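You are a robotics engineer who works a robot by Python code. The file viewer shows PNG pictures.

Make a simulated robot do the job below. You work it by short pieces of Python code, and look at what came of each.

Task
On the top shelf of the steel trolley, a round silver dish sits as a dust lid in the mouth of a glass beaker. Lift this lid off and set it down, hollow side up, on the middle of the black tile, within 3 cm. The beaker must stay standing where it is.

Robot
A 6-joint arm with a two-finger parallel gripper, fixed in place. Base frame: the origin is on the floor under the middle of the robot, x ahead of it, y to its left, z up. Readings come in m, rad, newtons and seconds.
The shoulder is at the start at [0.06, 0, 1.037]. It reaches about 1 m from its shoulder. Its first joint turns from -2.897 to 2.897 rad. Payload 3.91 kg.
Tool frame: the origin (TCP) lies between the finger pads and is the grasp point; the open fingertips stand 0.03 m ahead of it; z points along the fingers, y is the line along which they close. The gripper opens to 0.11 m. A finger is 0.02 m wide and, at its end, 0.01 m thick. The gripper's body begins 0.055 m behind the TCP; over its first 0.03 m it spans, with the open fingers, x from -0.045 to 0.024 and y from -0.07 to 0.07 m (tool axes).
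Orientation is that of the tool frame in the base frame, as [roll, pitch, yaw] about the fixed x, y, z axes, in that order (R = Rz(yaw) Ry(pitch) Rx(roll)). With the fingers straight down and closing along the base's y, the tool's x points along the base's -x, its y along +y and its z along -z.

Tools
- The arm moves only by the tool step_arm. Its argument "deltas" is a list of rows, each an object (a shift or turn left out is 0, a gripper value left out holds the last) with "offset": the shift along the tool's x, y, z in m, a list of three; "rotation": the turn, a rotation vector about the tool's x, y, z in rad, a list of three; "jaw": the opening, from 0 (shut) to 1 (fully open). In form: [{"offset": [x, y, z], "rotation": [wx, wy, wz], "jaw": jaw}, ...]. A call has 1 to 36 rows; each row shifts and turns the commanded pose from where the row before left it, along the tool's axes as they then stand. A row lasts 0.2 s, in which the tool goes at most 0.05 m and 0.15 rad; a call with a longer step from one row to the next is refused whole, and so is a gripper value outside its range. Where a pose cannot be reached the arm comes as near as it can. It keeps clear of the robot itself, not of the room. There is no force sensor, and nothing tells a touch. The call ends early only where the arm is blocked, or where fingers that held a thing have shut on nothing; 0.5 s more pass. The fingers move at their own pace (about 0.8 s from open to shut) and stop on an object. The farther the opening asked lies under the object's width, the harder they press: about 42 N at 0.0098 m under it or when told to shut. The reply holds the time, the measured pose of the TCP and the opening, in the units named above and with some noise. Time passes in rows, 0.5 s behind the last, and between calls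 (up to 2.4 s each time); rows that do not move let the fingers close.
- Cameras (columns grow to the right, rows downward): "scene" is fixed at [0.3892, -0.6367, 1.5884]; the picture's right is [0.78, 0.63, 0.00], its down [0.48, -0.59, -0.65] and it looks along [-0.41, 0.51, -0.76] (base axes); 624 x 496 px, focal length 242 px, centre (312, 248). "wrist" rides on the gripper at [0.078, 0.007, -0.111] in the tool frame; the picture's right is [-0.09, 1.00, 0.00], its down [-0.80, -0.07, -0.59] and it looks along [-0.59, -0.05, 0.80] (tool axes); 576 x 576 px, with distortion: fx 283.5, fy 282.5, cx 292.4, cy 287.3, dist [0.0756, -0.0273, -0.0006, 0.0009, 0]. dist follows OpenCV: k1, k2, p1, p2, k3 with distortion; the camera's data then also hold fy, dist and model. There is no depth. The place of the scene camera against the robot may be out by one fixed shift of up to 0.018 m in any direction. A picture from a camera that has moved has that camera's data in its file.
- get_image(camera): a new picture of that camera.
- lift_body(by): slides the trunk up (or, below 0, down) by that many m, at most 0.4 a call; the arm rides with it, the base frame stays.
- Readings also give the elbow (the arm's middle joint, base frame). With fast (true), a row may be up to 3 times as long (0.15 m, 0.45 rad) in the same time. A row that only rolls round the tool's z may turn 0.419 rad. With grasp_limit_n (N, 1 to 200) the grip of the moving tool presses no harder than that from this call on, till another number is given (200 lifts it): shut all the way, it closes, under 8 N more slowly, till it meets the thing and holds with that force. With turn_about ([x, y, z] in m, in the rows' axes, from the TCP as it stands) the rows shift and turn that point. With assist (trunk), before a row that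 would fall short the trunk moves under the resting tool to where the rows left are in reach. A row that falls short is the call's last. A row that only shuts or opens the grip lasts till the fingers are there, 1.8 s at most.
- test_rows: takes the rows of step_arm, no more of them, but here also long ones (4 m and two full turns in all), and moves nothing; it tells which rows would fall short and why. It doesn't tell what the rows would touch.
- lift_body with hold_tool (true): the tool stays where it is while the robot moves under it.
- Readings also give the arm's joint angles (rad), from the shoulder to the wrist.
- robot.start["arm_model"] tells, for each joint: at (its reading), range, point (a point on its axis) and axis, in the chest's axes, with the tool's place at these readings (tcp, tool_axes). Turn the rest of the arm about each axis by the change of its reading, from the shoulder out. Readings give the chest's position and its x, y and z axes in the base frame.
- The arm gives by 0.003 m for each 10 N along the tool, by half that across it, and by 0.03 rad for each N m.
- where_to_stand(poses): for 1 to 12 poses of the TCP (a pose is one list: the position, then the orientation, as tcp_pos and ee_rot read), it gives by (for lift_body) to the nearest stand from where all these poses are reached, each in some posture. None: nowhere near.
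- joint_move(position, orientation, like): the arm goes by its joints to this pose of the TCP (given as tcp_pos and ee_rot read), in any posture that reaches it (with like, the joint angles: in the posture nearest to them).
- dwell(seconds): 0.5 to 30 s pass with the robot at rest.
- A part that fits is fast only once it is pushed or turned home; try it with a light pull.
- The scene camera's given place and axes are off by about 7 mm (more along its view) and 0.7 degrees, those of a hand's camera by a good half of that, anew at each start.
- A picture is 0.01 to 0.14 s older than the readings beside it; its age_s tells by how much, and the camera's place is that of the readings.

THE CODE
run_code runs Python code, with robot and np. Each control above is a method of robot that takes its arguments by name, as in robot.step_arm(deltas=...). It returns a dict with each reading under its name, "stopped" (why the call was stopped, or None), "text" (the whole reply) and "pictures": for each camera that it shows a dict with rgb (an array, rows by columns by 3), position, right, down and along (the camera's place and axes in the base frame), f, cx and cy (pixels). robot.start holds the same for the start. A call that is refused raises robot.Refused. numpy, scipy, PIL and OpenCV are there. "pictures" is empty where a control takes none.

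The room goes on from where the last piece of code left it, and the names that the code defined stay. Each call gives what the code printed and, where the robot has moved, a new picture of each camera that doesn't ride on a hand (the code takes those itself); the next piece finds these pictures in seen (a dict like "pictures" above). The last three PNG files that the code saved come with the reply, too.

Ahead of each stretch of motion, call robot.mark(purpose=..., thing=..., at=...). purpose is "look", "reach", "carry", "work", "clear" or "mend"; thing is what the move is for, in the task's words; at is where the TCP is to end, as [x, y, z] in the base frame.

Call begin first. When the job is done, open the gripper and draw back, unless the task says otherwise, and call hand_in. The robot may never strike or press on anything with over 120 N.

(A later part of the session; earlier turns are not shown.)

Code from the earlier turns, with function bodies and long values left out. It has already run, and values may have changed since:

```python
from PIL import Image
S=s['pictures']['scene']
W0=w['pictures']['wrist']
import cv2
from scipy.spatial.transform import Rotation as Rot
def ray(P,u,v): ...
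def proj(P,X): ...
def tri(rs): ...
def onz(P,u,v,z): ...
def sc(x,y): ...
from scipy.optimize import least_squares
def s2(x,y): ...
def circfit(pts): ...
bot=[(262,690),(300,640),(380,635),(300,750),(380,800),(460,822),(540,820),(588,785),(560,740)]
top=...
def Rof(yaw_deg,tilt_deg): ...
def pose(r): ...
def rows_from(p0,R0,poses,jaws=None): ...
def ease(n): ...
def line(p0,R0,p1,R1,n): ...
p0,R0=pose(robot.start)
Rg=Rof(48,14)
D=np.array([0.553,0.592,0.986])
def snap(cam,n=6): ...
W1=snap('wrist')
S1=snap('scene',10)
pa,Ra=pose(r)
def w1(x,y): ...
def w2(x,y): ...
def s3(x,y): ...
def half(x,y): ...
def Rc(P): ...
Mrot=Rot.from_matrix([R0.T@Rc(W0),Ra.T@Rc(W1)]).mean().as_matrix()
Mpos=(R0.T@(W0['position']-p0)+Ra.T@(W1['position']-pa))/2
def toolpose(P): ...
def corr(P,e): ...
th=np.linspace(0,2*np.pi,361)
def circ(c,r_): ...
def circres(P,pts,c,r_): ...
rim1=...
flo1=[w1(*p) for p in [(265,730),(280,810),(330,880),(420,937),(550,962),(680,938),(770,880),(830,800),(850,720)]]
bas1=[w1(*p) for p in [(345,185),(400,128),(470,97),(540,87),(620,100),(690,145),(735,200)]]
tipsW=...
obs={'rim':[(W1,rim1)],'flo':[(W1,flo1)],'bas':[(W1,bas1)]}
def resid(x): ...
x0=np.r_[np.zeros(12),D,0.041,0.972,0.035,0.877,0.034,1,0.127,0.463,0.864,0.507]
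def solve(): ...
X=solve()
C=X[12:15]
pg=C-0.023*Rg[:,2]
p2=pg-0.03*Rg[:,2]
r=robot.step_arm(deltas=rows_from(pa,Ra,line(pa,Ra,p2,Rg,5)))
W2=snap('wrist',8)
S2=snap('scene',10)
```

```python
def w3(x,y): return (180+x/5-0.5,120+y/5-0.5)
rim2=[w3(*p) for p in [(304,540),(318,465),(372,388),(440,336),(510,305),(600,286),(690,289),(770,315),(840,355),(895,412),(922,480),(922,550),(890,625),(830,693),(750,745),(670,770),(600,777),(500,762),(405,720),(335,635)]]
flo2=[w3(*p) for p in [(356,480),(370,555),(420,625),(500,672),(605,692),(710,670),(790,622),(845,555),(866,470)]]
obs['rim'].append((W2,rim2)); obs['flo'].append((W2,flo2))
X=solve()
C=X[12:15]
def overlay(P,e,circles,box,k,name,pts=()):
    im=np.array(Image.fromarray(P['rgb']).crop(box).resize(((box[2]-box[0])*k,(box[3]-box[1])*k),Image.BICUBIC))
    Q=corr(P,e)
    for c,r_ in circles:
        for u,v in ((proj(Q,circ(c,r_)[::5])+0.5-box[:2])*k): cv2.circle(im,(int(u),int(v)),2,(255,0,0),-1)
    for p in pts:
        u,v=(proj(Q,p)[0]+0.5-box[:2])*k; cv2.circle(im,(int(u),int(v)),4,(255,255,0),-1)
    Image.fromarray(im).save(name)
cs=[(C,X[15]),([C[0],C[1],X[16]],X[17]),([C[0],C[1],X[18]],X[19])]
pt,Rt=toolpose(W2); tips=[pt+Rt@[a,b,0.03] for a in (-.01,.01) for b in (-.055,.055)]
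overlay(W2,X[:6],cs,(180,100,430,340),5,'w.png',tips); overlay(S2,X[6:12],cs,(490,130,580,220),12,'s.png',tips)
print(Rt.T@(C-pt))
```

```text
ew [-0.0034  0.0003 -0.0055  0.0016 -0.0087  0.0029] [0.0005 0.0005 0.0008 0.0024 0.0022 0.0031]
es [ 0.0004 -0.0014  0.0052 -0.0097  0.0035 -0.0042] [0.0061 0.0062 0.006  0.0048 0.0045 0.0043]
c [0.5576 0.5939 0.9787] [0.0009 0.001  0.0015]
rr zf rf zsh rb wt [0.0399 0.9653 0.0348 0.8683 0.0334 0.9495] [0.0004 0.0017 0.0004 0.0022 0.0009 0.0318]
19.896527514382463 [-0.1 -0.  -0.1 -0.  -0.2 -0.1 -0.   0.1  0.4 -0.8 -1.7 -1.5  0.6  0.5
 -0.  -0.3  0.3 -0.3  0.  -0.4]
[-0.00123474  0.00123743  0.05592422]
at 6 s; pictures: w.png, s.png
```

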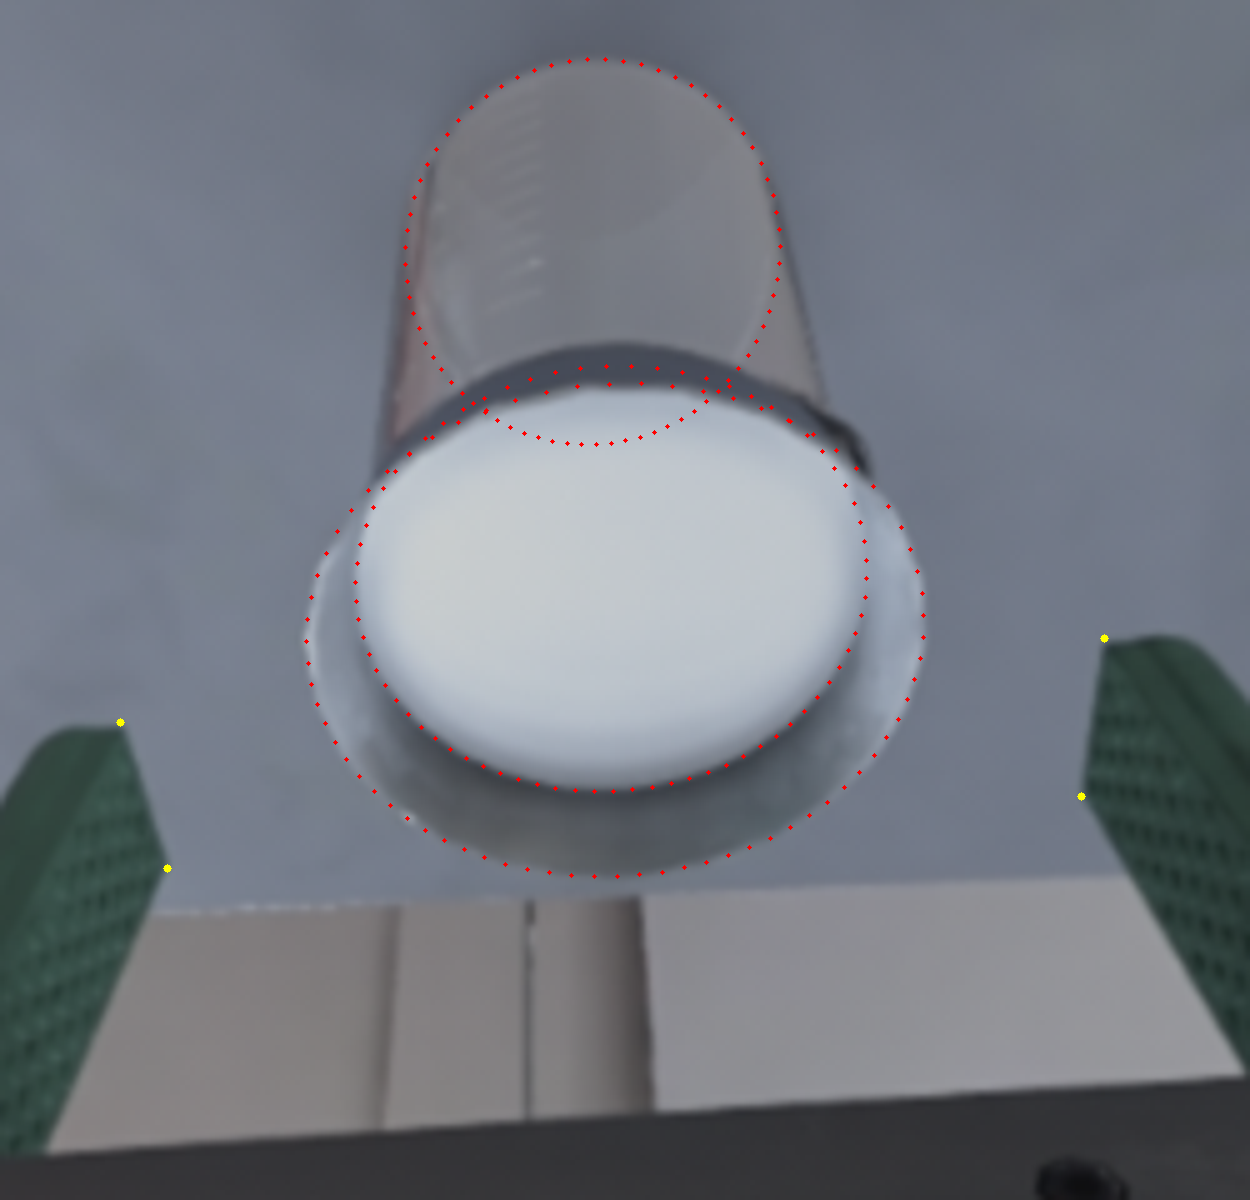

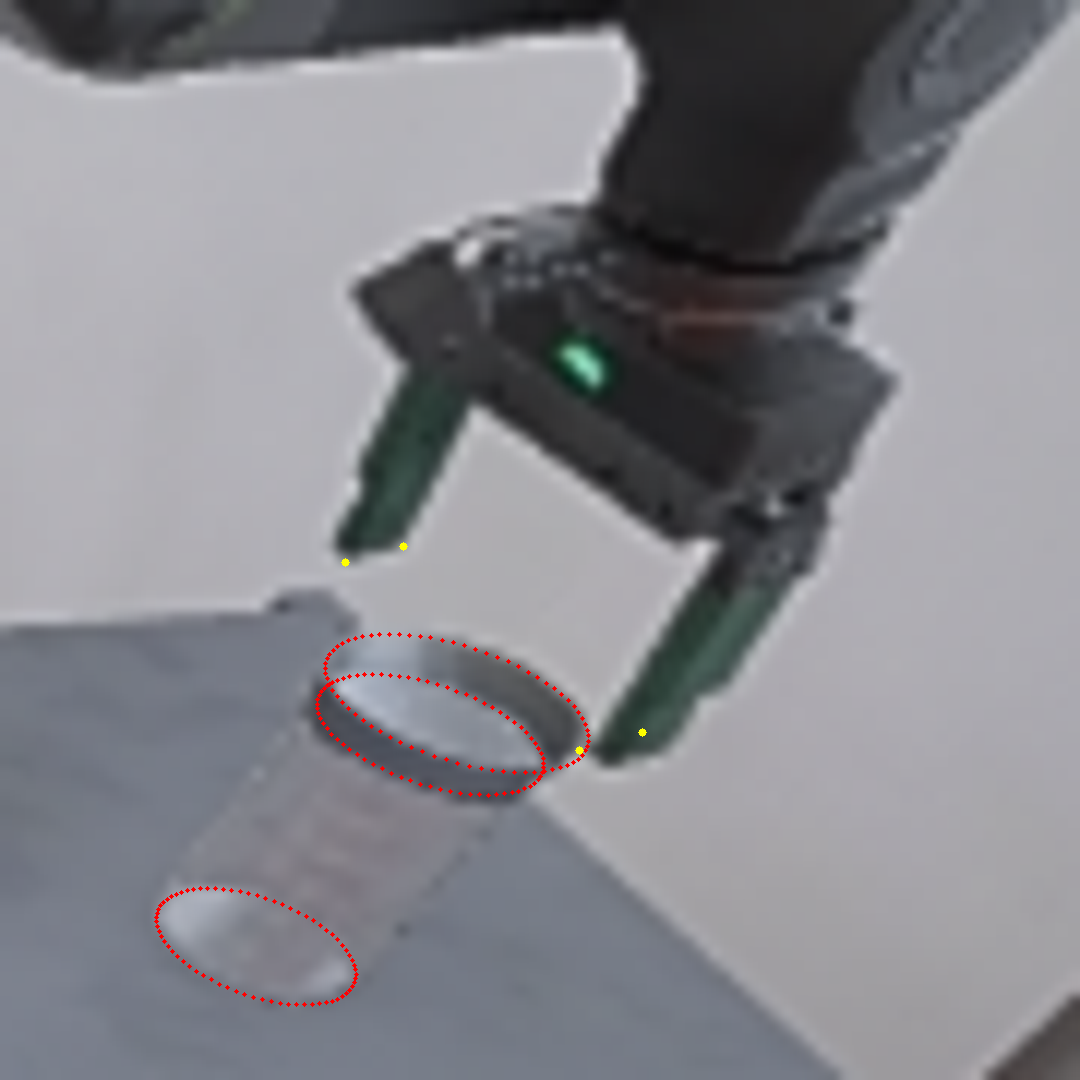

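```python
Cg=C+np.array([-0.0004,-0.0003,0.0005])
pg=Cg-0.0225*Rg[:,2]
robot.mark(purpose='reach',thing='silver dish lid',at=pg.round(3).tolist())
rows=rows_from(pt,Rt,line(pt,Rt,pg,Rg,4),jaws=[0.9,None,None,None])
r=robot.step_arm(deltas=rows,grasp_limit_n=4)
print(r['text'],pg)
W3=snap('wrist',8); S3=snap('scene',10)
pt,Rt=toolpose(W3); g=r['grip_width']/2; tips=[pt+Rt@[a,b,0.03] for a in (-.01,.01) for b in (-g,g)]
overlay(W3,X[:6],cs[:1],(180,100,430,340),5,'w.png',tips)
Image.fromarray(S3['rgb']).crop((490,130,580,220)).resize((1080,1080),Image.BICUBIC).save('s.png')
print(pt,Rt.T@(C-pt))
```

```text
time_s: 6.8
tcp_pos: [0.5496, 0.5883, 1.0018]
ee_rot: [3.138, 0.243, -2.304]
grip_width: 0.0979
joint angles: [-0.969, 1.084, 0.0, 0.576, -0.03, 1.237, 0.138]
elbow: [0.2614, 0.2928, 1.2827]
joints allow a turn about the tool's z of: [2.793, -3.142]
trunk travel left (down, up): [-0.452, 0.088]
chest position: [0.0014, 0.0024, 1.0365]
chest axes: [[1.0, 0.0, -0.0011], [0.0, 1.0, -0.0022], [0.0011, 0.0022, 1.0]] [0.55356313 0.58956059 1.00103928]
[0.55198508 0.58812209 1.00217298] [-0.00216252 -0.00031616  0.02471608]
at 7 s; pictures: scene, w.png, s.png
```

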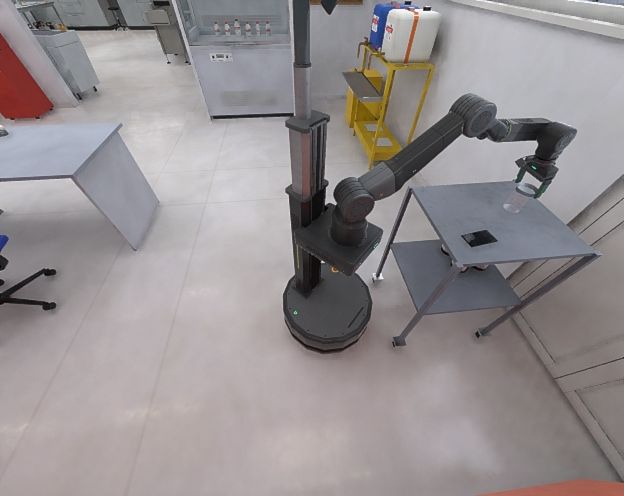

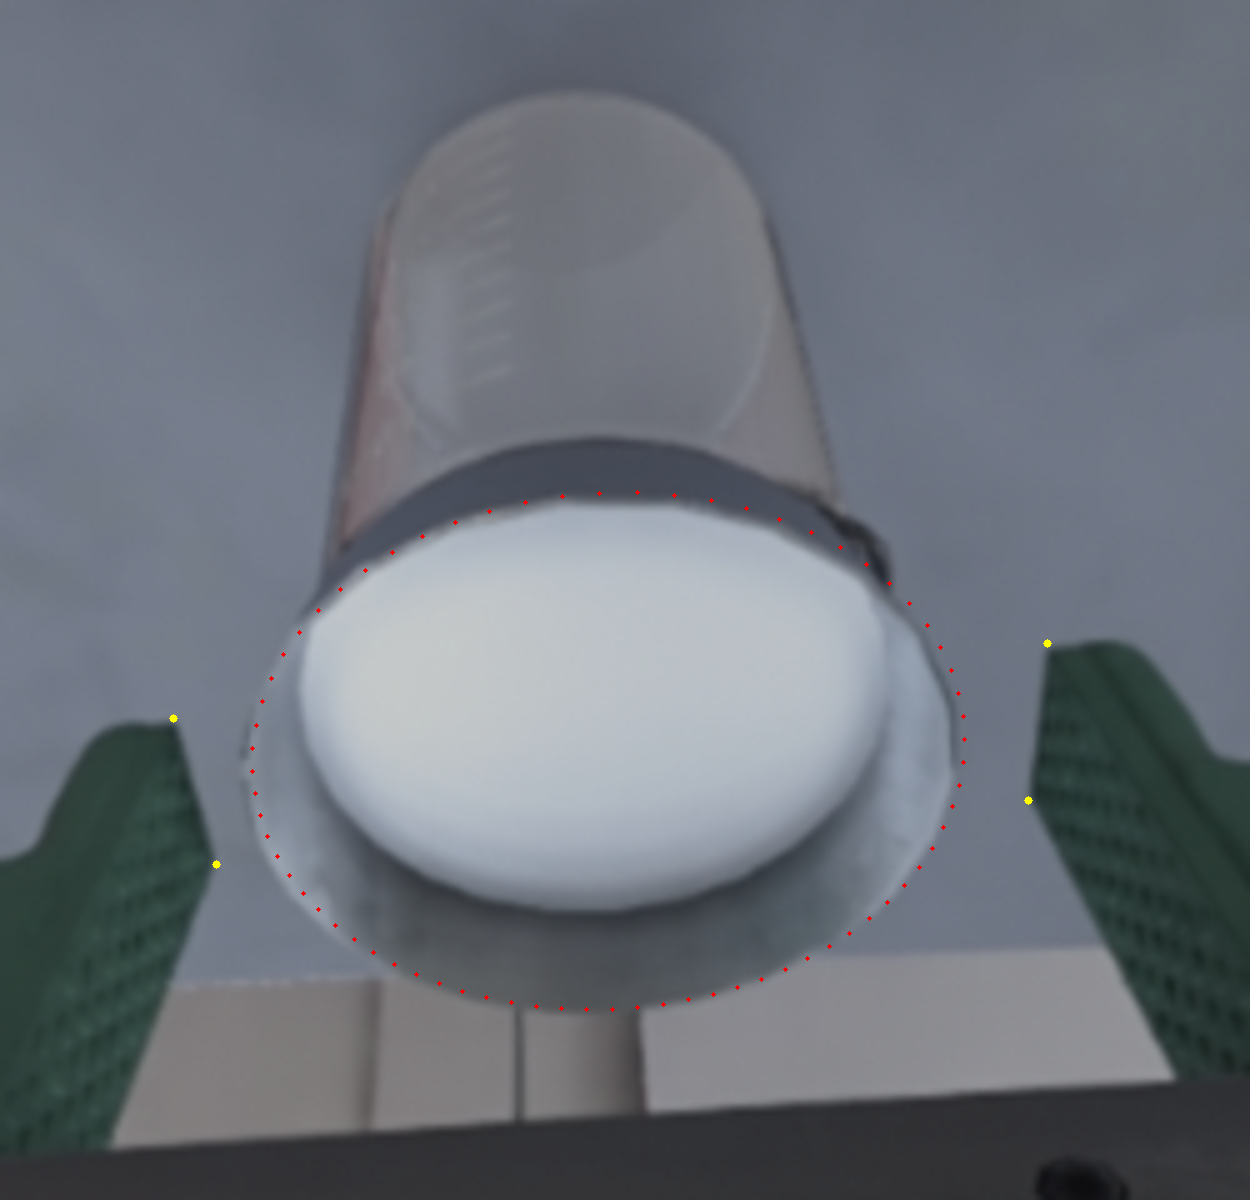

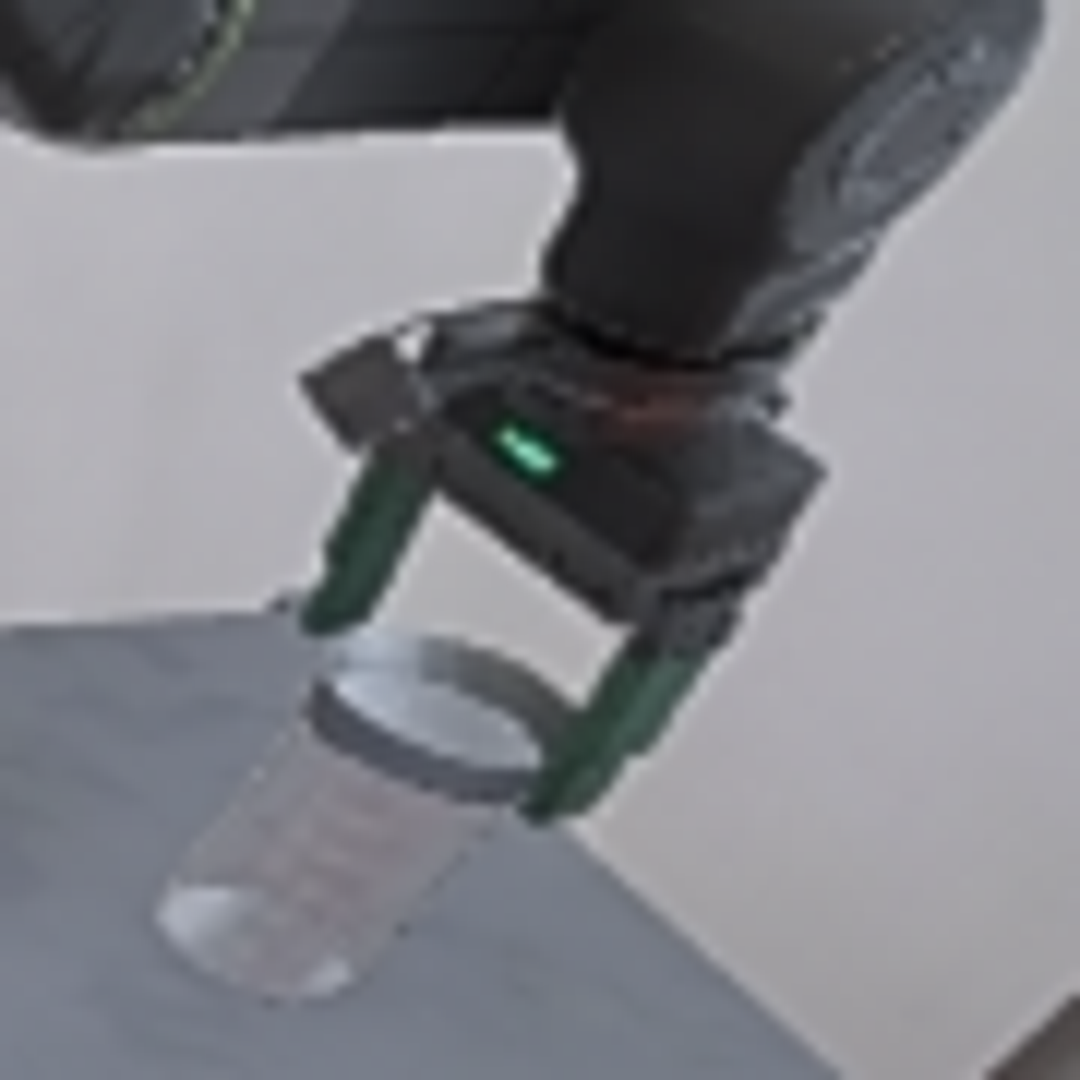

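```python
r=robot.step_arm(deltas=[{'offset':[-0.0015,-0.001,0.0018],'jaw':0},{'jaw':0},{},{},{}],grasp_limit_n=4)
print(r['text'])
W4=snap('wrist',8); S4=snap('scene',10)
pt,Rt=toolpose(W4); g=r['grip_width']/2; tips=[pt+Rt@[a,b,0.03] for a in (-.01,.01) for b in (-g,g)]
overlay(W4,X[:6],cs[:1],(180,100,430,340),5,'w.png',tips)
Image.fromarray(S4['rgb']).crop((490,130,580,220)).resize((1080,1080),Image.BICUBIC).save('s.png')
print(pt,Rt.T@(C-pt))
Sx=corr(S,X[6:12])
T=[onz(Sx,*sc(*p),X[18]+0.006) for p in [(367,512),(520,478),(586,542),(432,580)]]
print(np.round(T,3),np.mean(T,0))
```

```text
time_s: 8.4
tcp_pos: [0.5526, 0.5899, 1.0001]
ee_rot: [3.141, 0.246, -2.304]
grip_width: 0.0771
joint angles: [-0.967, 1.091, 0.0, 0.565, -0.031, 1.237, 0.136]
elbow: [0.2636, 0.2982, 1.2764]
joints allow a turn about the tool's z of: [2.793, -3.142]
trunk travel left (down, up): [-0.452, 0.088]
chest position: [0.0014, 0.0023, 1.0365]
chest axes: [[1.0, 0.0, -0.001], [0.0, 1.0, -0.0021], [0.001, 0.0021, 1.0]]
[0.55382525 0.58951857 0.99983179] [-0.00044952  0.00013095  0.02189858]
[[0.434 0.272 0.874]
 [0.505 0.372 0.874]
 [0.555 0.336 0.874]
 [0.486 0.236 0.874]] [0.49496482 0.30420887 0.87433511]
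at 8 s; pictures: scene, w.png, s.png
```

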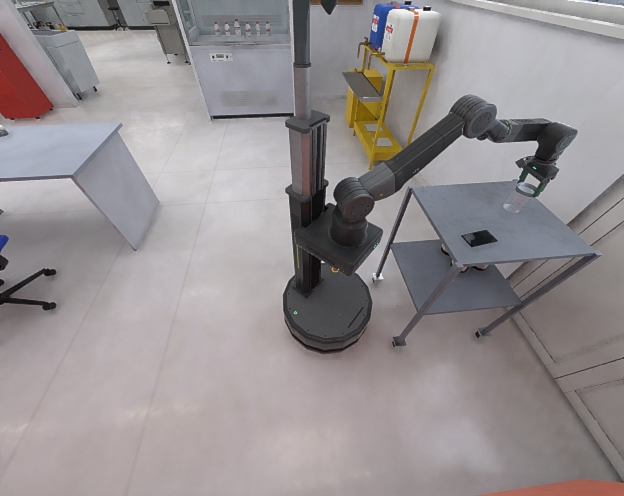

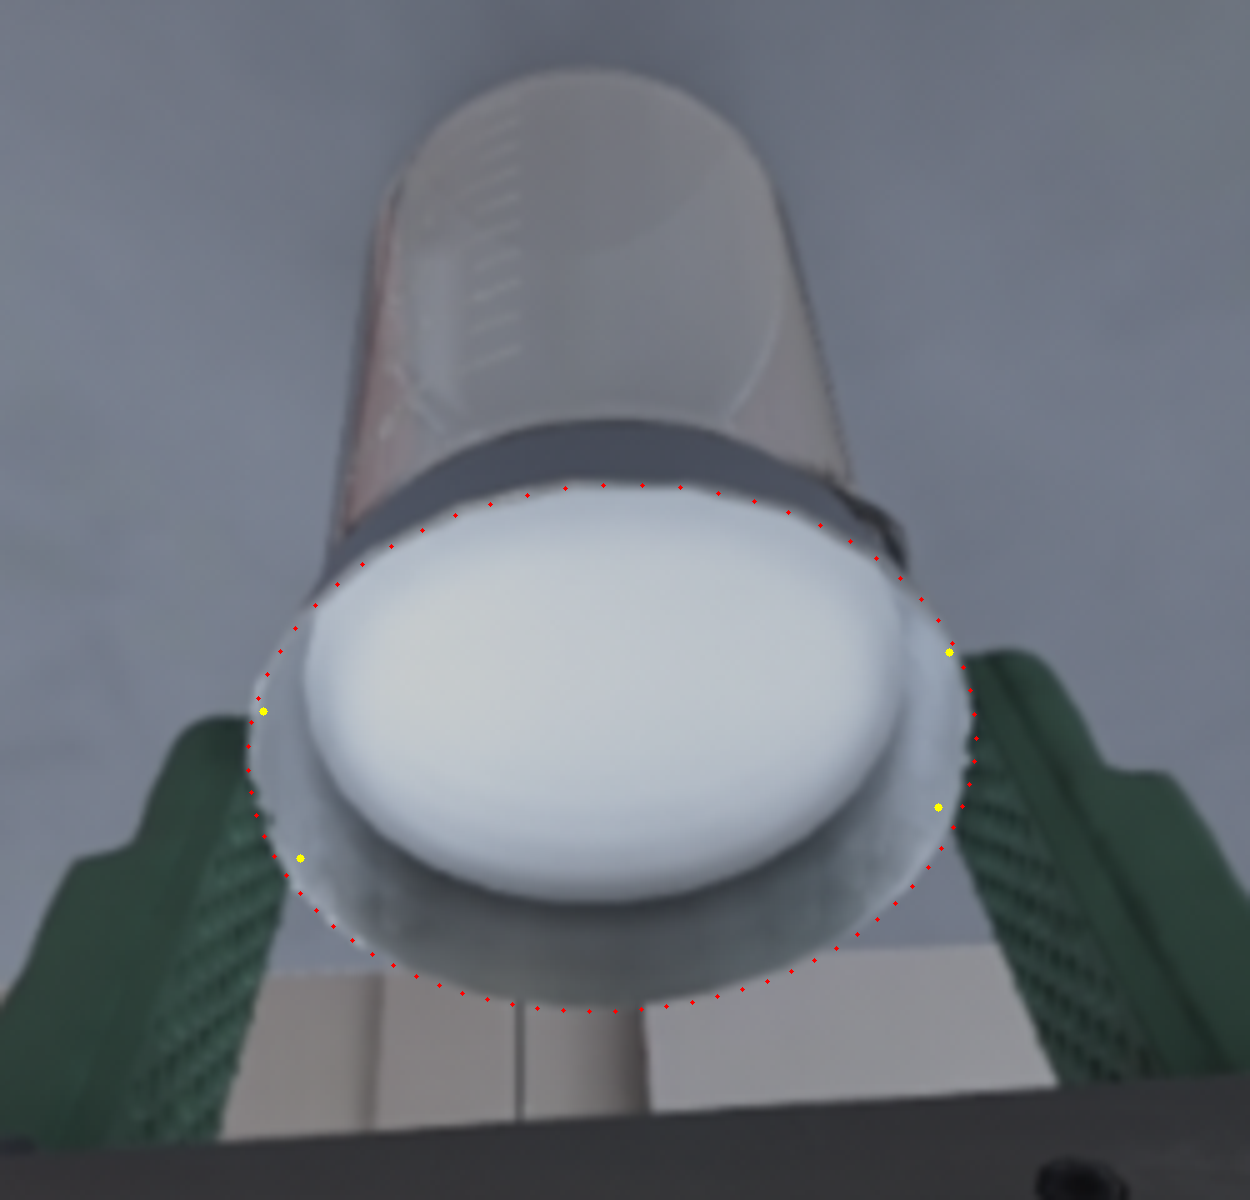

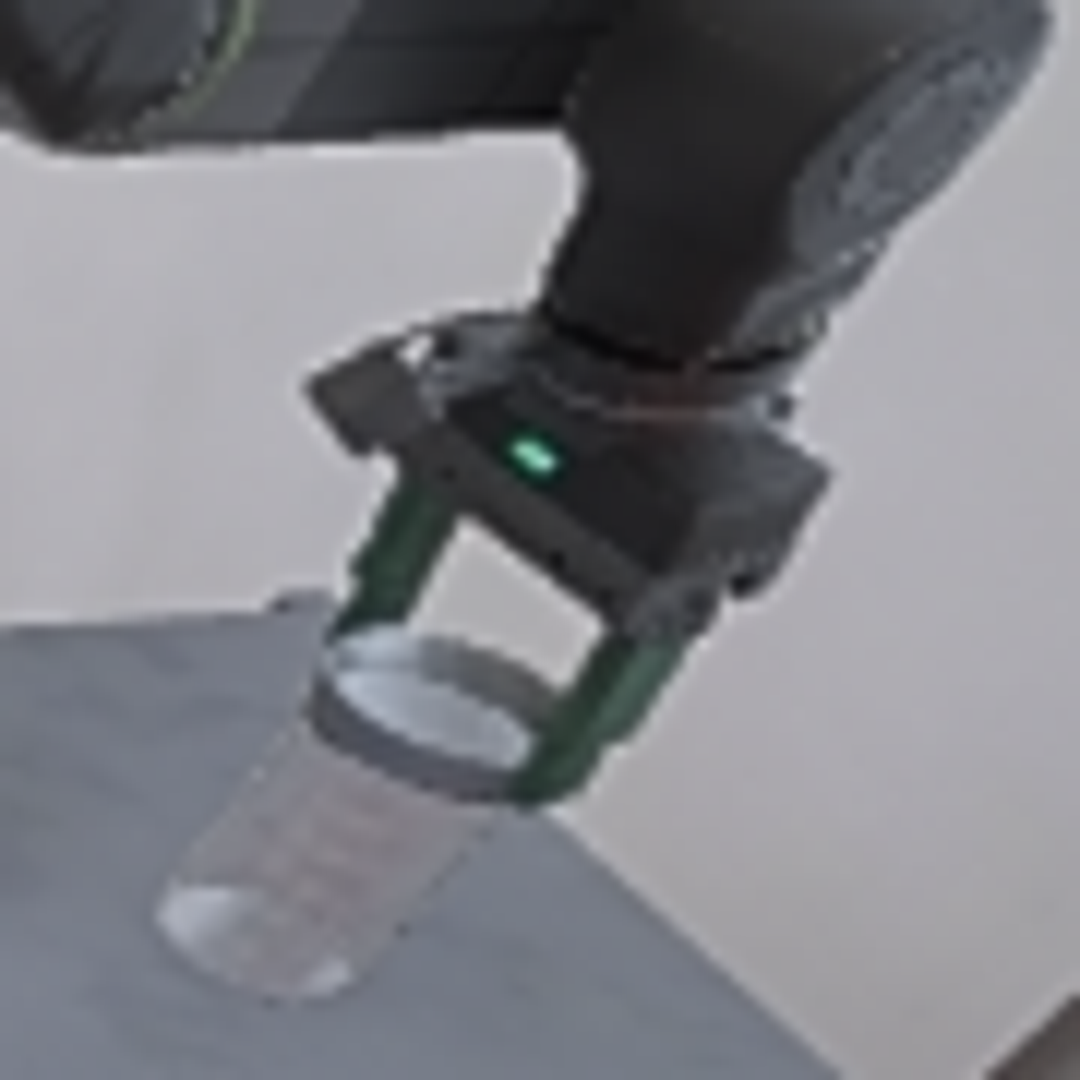

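```python
pG,RG=pt.copy(),Rt.copy()
pl=pG+[0,0,0.035]
robot.mark(purpose='carry',thing='silver dish lid',at=pl.round(3).tolist())
r=robot.step_arm(deltas=rows_from(pG,RG,line(pG,RG,pl,RG,5)))
print(r['text'])
W5=snap('wrist',8); S5=snap('scene',10)
pt,Rt=toolpose(W5); Ct=RG.T@(C-pG)
overlay(W5,X[:6],[(pt+Rt@Ct,X[15]),cs[2]],(180,80,430,340),5,'w.png')
Image.fromarray(S5['rgb']).crop((490,130,580,220)).resize((1080,1080),Image.BICUBIC).save('s.png')
```

```text
time_s: 10.8
tcp_pos: [0.5524, 0.5905, 1.034]
ee_rot: [-3.141, 0.246, -2.304]
grip_width: 0.0515
joint angles: [-0.967, 1.075, 0.0, 0.503, -0.031, 1.318, 0.134]
elbow: [0.2624, 0.2917, 1.2873]
joints allow a turn about the tool's z of: [2.793, -3.142]
trunk travel left (down, up): [-0.452, 0.088]
chest position: [0.0014, 0.0024, 1.0365]
chest axes: [[1.0, 0.0, -0.0011], [0.0, 1.0, -0.0022], [0.0011, 0.0022, 1.0]]
at 14 s; pictures: scene, w.png, s.png
```

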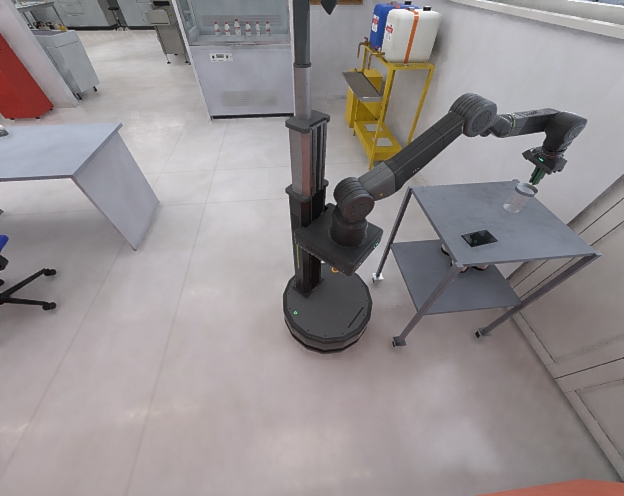

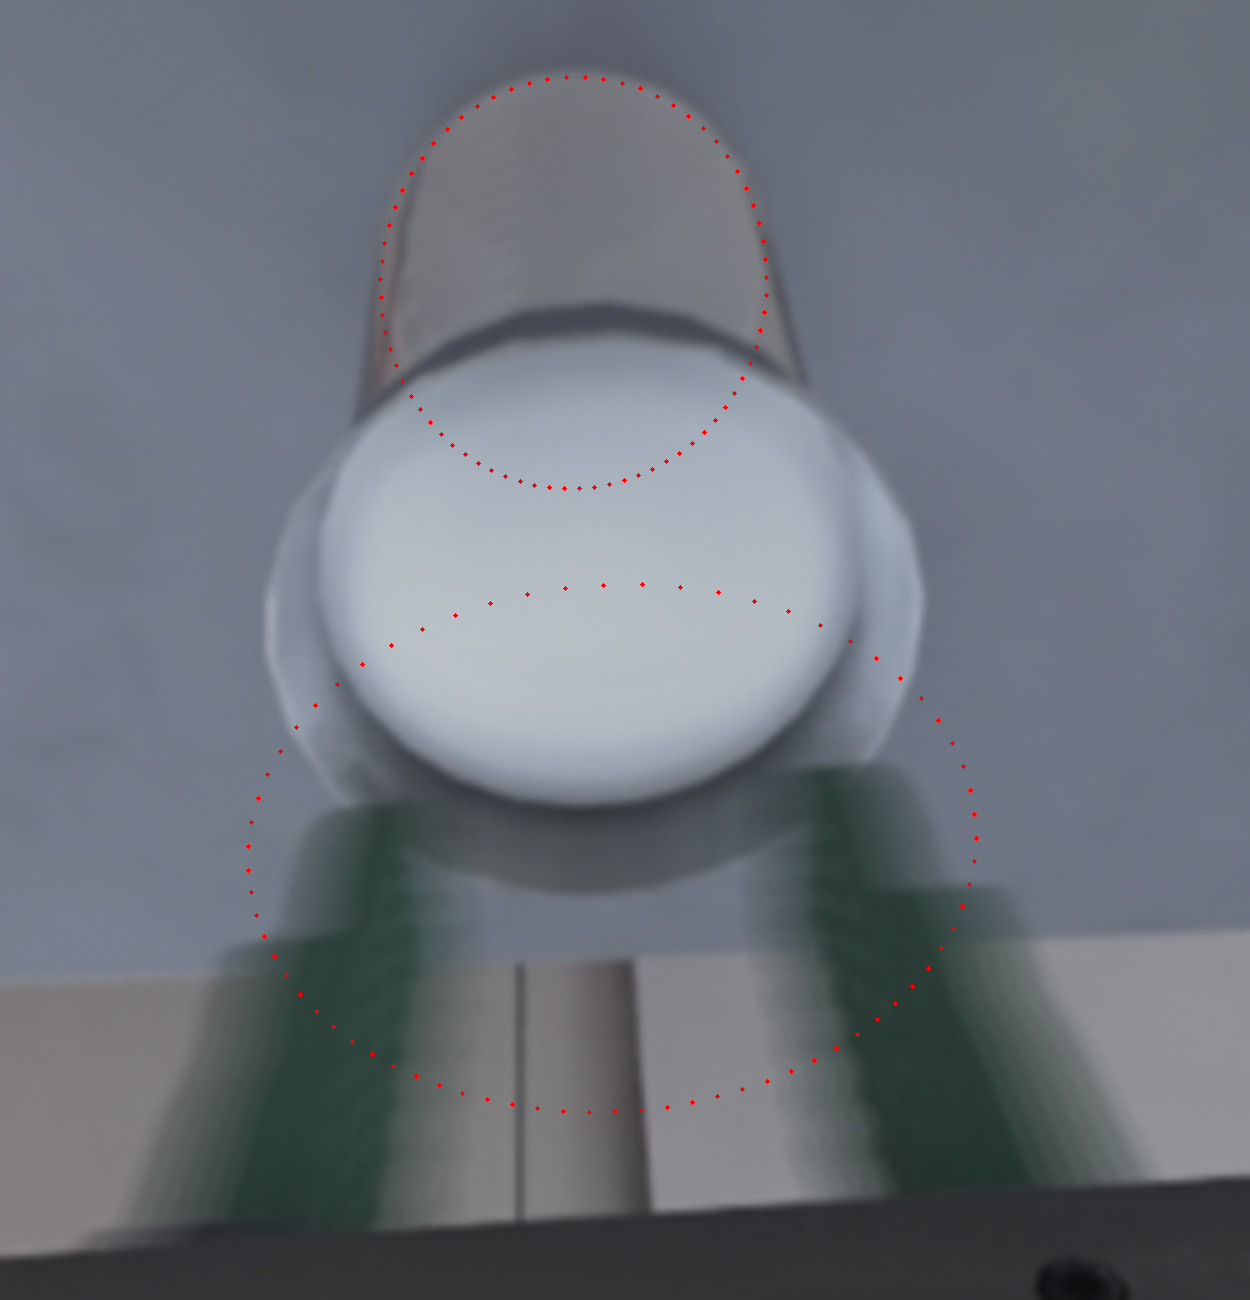

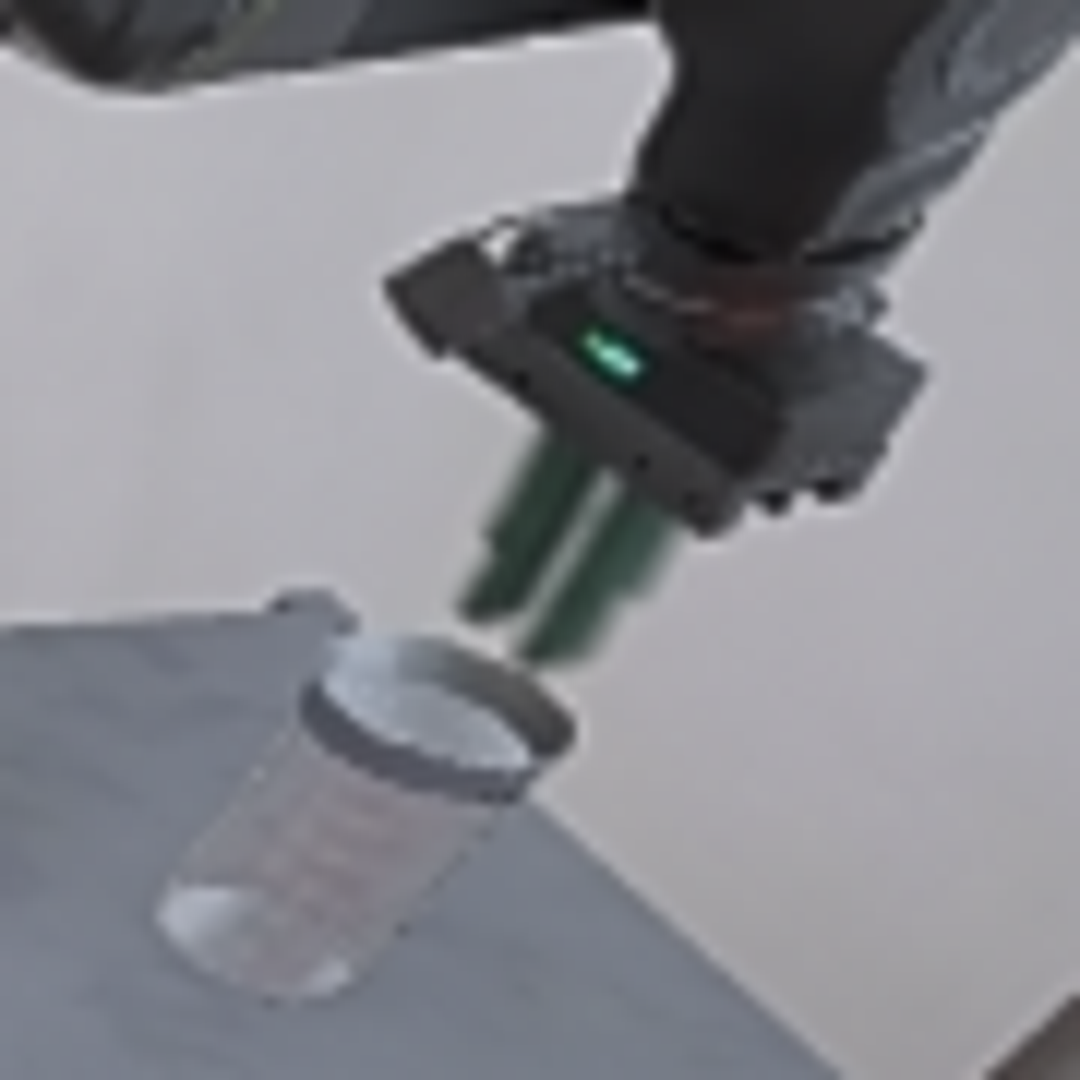

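```python
W6=snap('wrist',10); S6=snap('scene',12)
pt,Rt=toolpose(W6); print(pt)
overlay(W6,X[:6],[cs[0],cs[2]],(180,80,430,340),5,'w.png')
im=Image.new('RGB',(1800,800))
for i,P in enumerate((S3,S4,S6)):
    im.paste(Image.fromarray(P['rgb']).crop((510,170,546,218)).resize((600,800),Image.BICUBIC),(600*i,0))
im.save('s.png')
a=W6['rgb'][130:270,220:380].astype(float); a=np.clip((a-60)*1.8,0,255).astype(np.uint8)
Image.fromarray(a).resize((1280,1120),Image.BICUBIC).save('w2.png')
```

```text
[0.55422502 0.59075796 1.03463079]
at 14 s; pictures: w.png, s.png, w2.png
```

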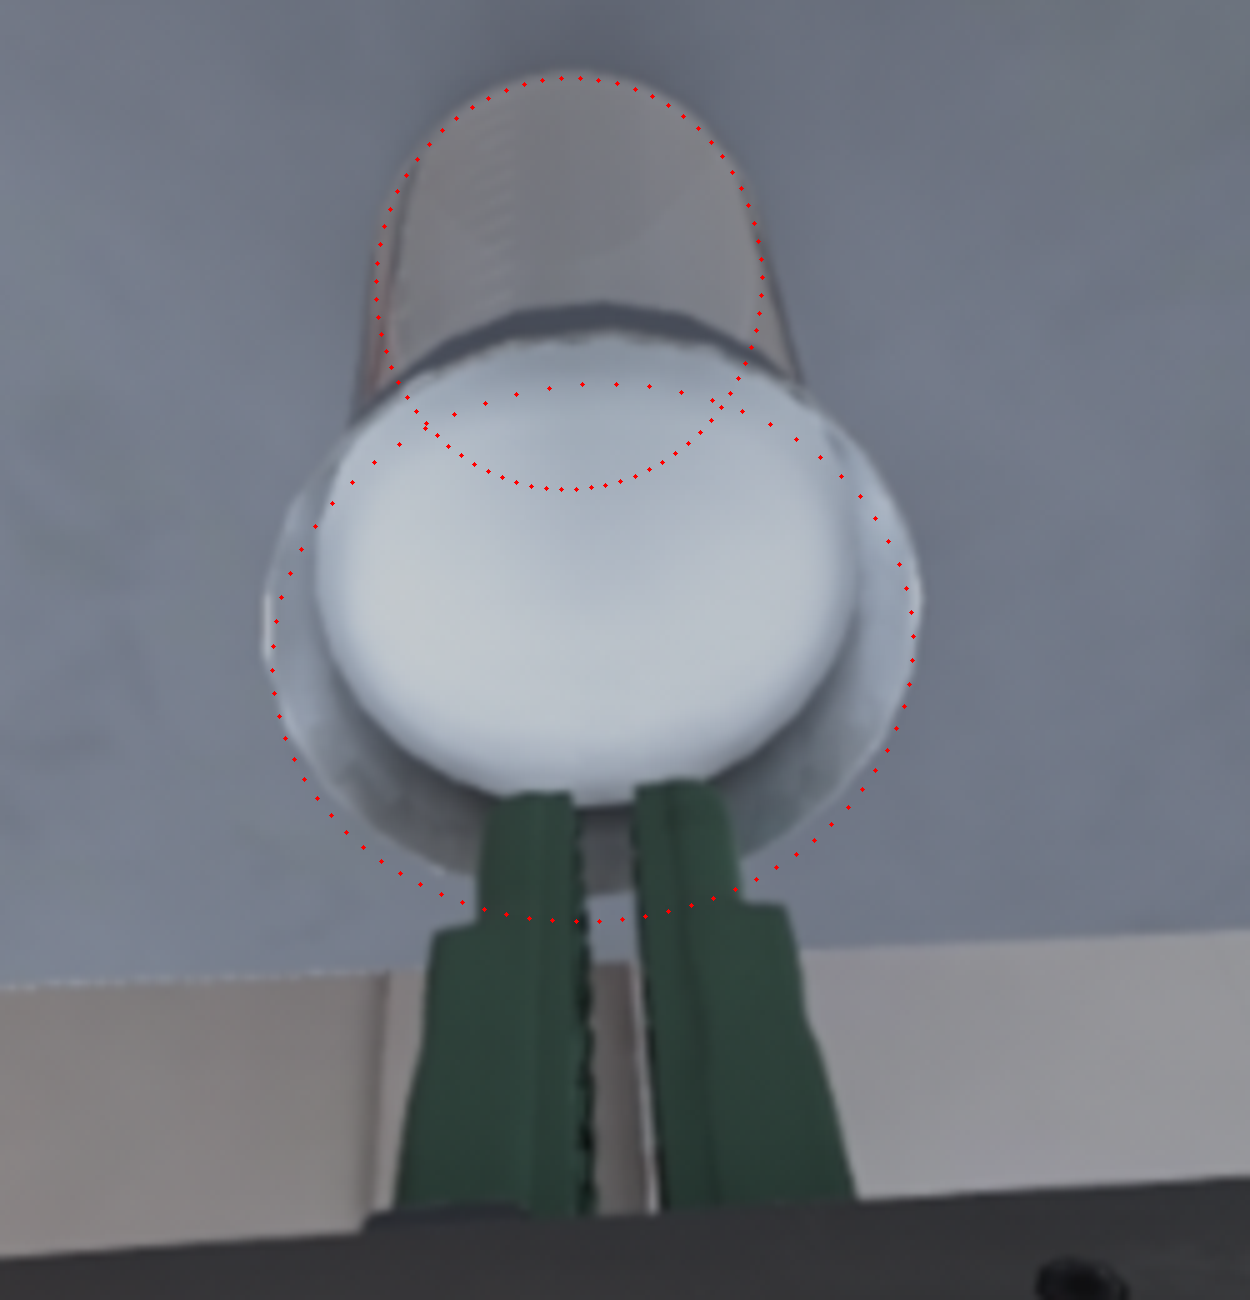

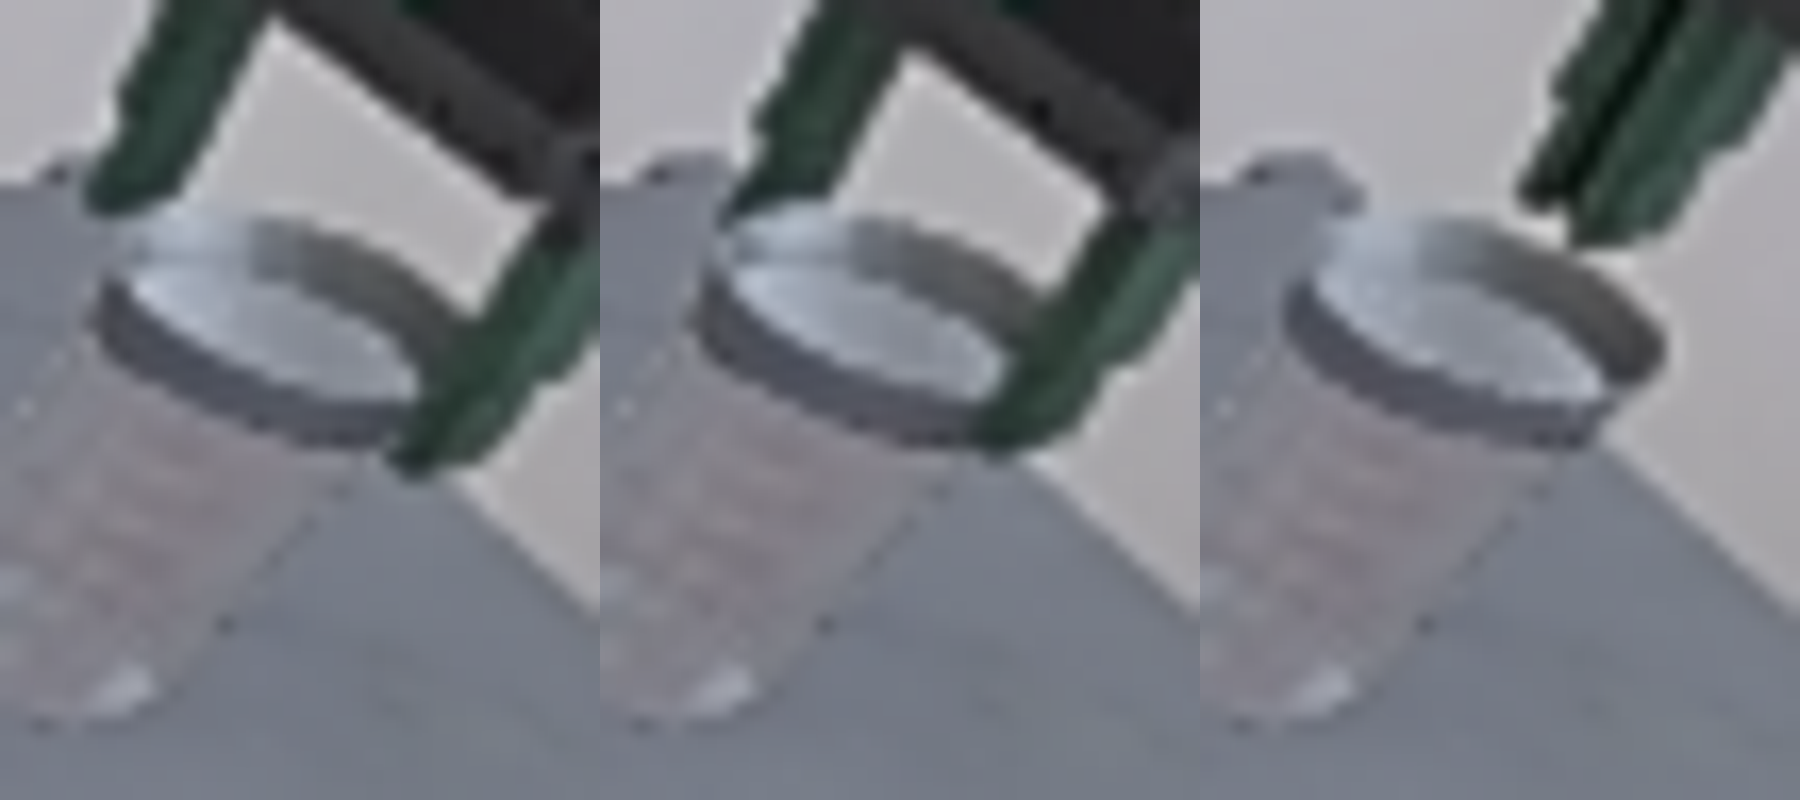

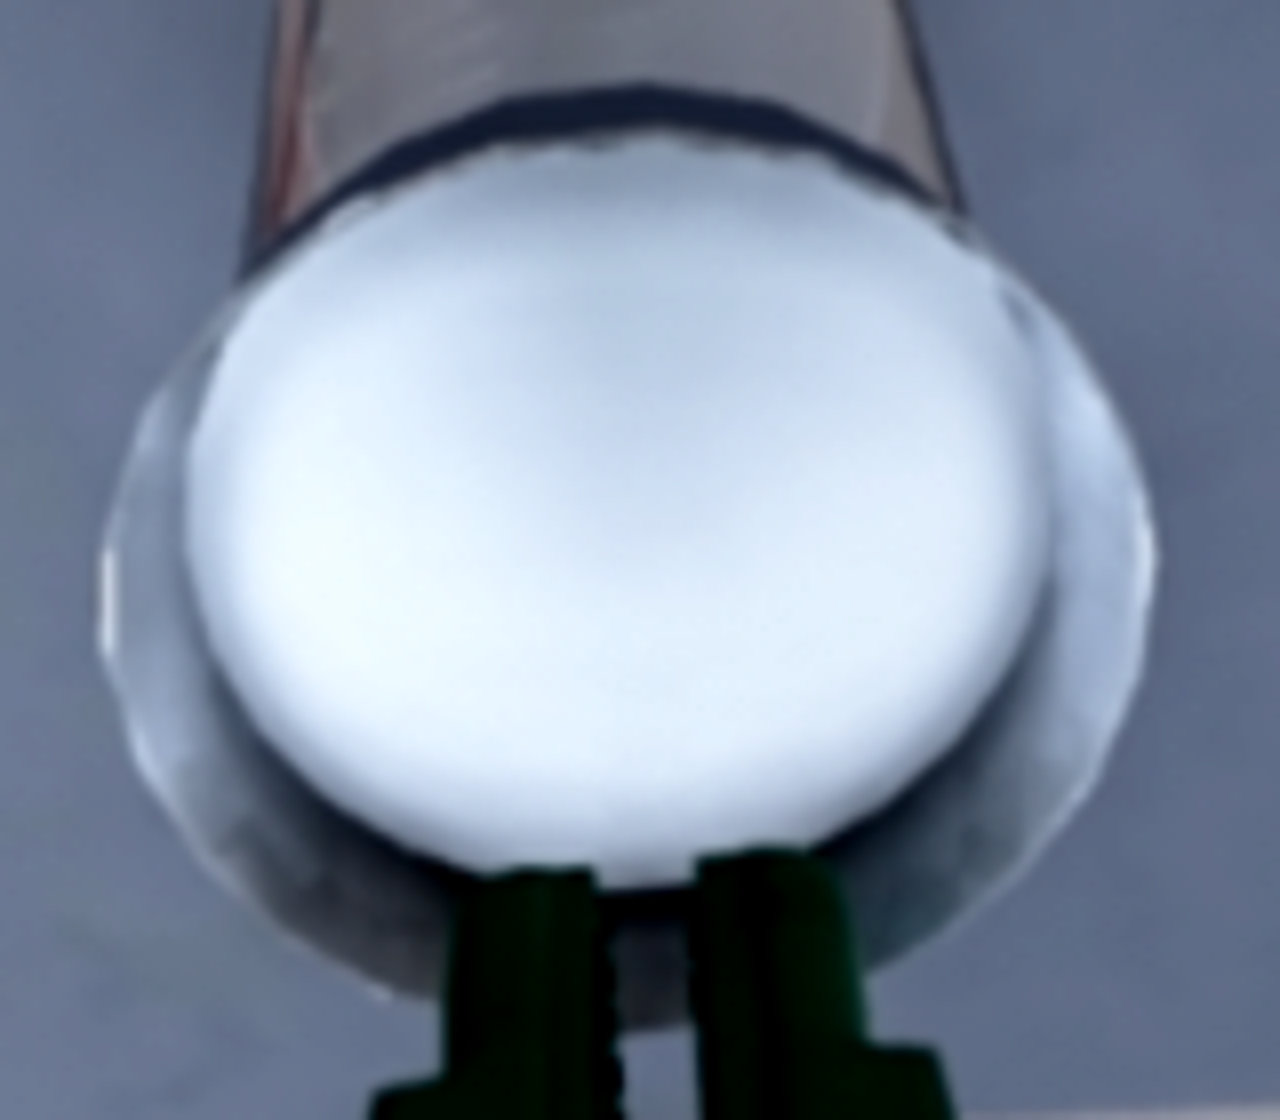

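```python
def enh(P,box,k,lo=50,g=1.7):
    a=P['rgb'][box[1]:box[3],box[0]:box[2]].astype(float); a=np.clip((a-lo)*g,0,255).astype(np.uint8)
    return Image.fromarray(a).resize(((box[2]-box[0])*k,(box[3]-box[1])*k),Image.BICUBIC)
enh(W3,(200,175,410,315),7,20,1.4).save('a.png'); enh(W4,(200,175,410,315),7,20,1.4).save('b.png')
im=Image.new('RGB',(1600,800))
for i,(P,Q) in enumerate(((S4,S3),(S6,S1))):
    d=np.clip(128+3*(P['rgb'].astype(float)-Q['rgb']),0,255).astype(np.uint8)
    im.paste(Image.fromarray(d).crop((496,170,546,220)).resize((800,800),Image.NEAREST),(800*i,0))
im.save('c.png')
```

```text
at 14 s; pictures: a.png, b.png, c.png
```

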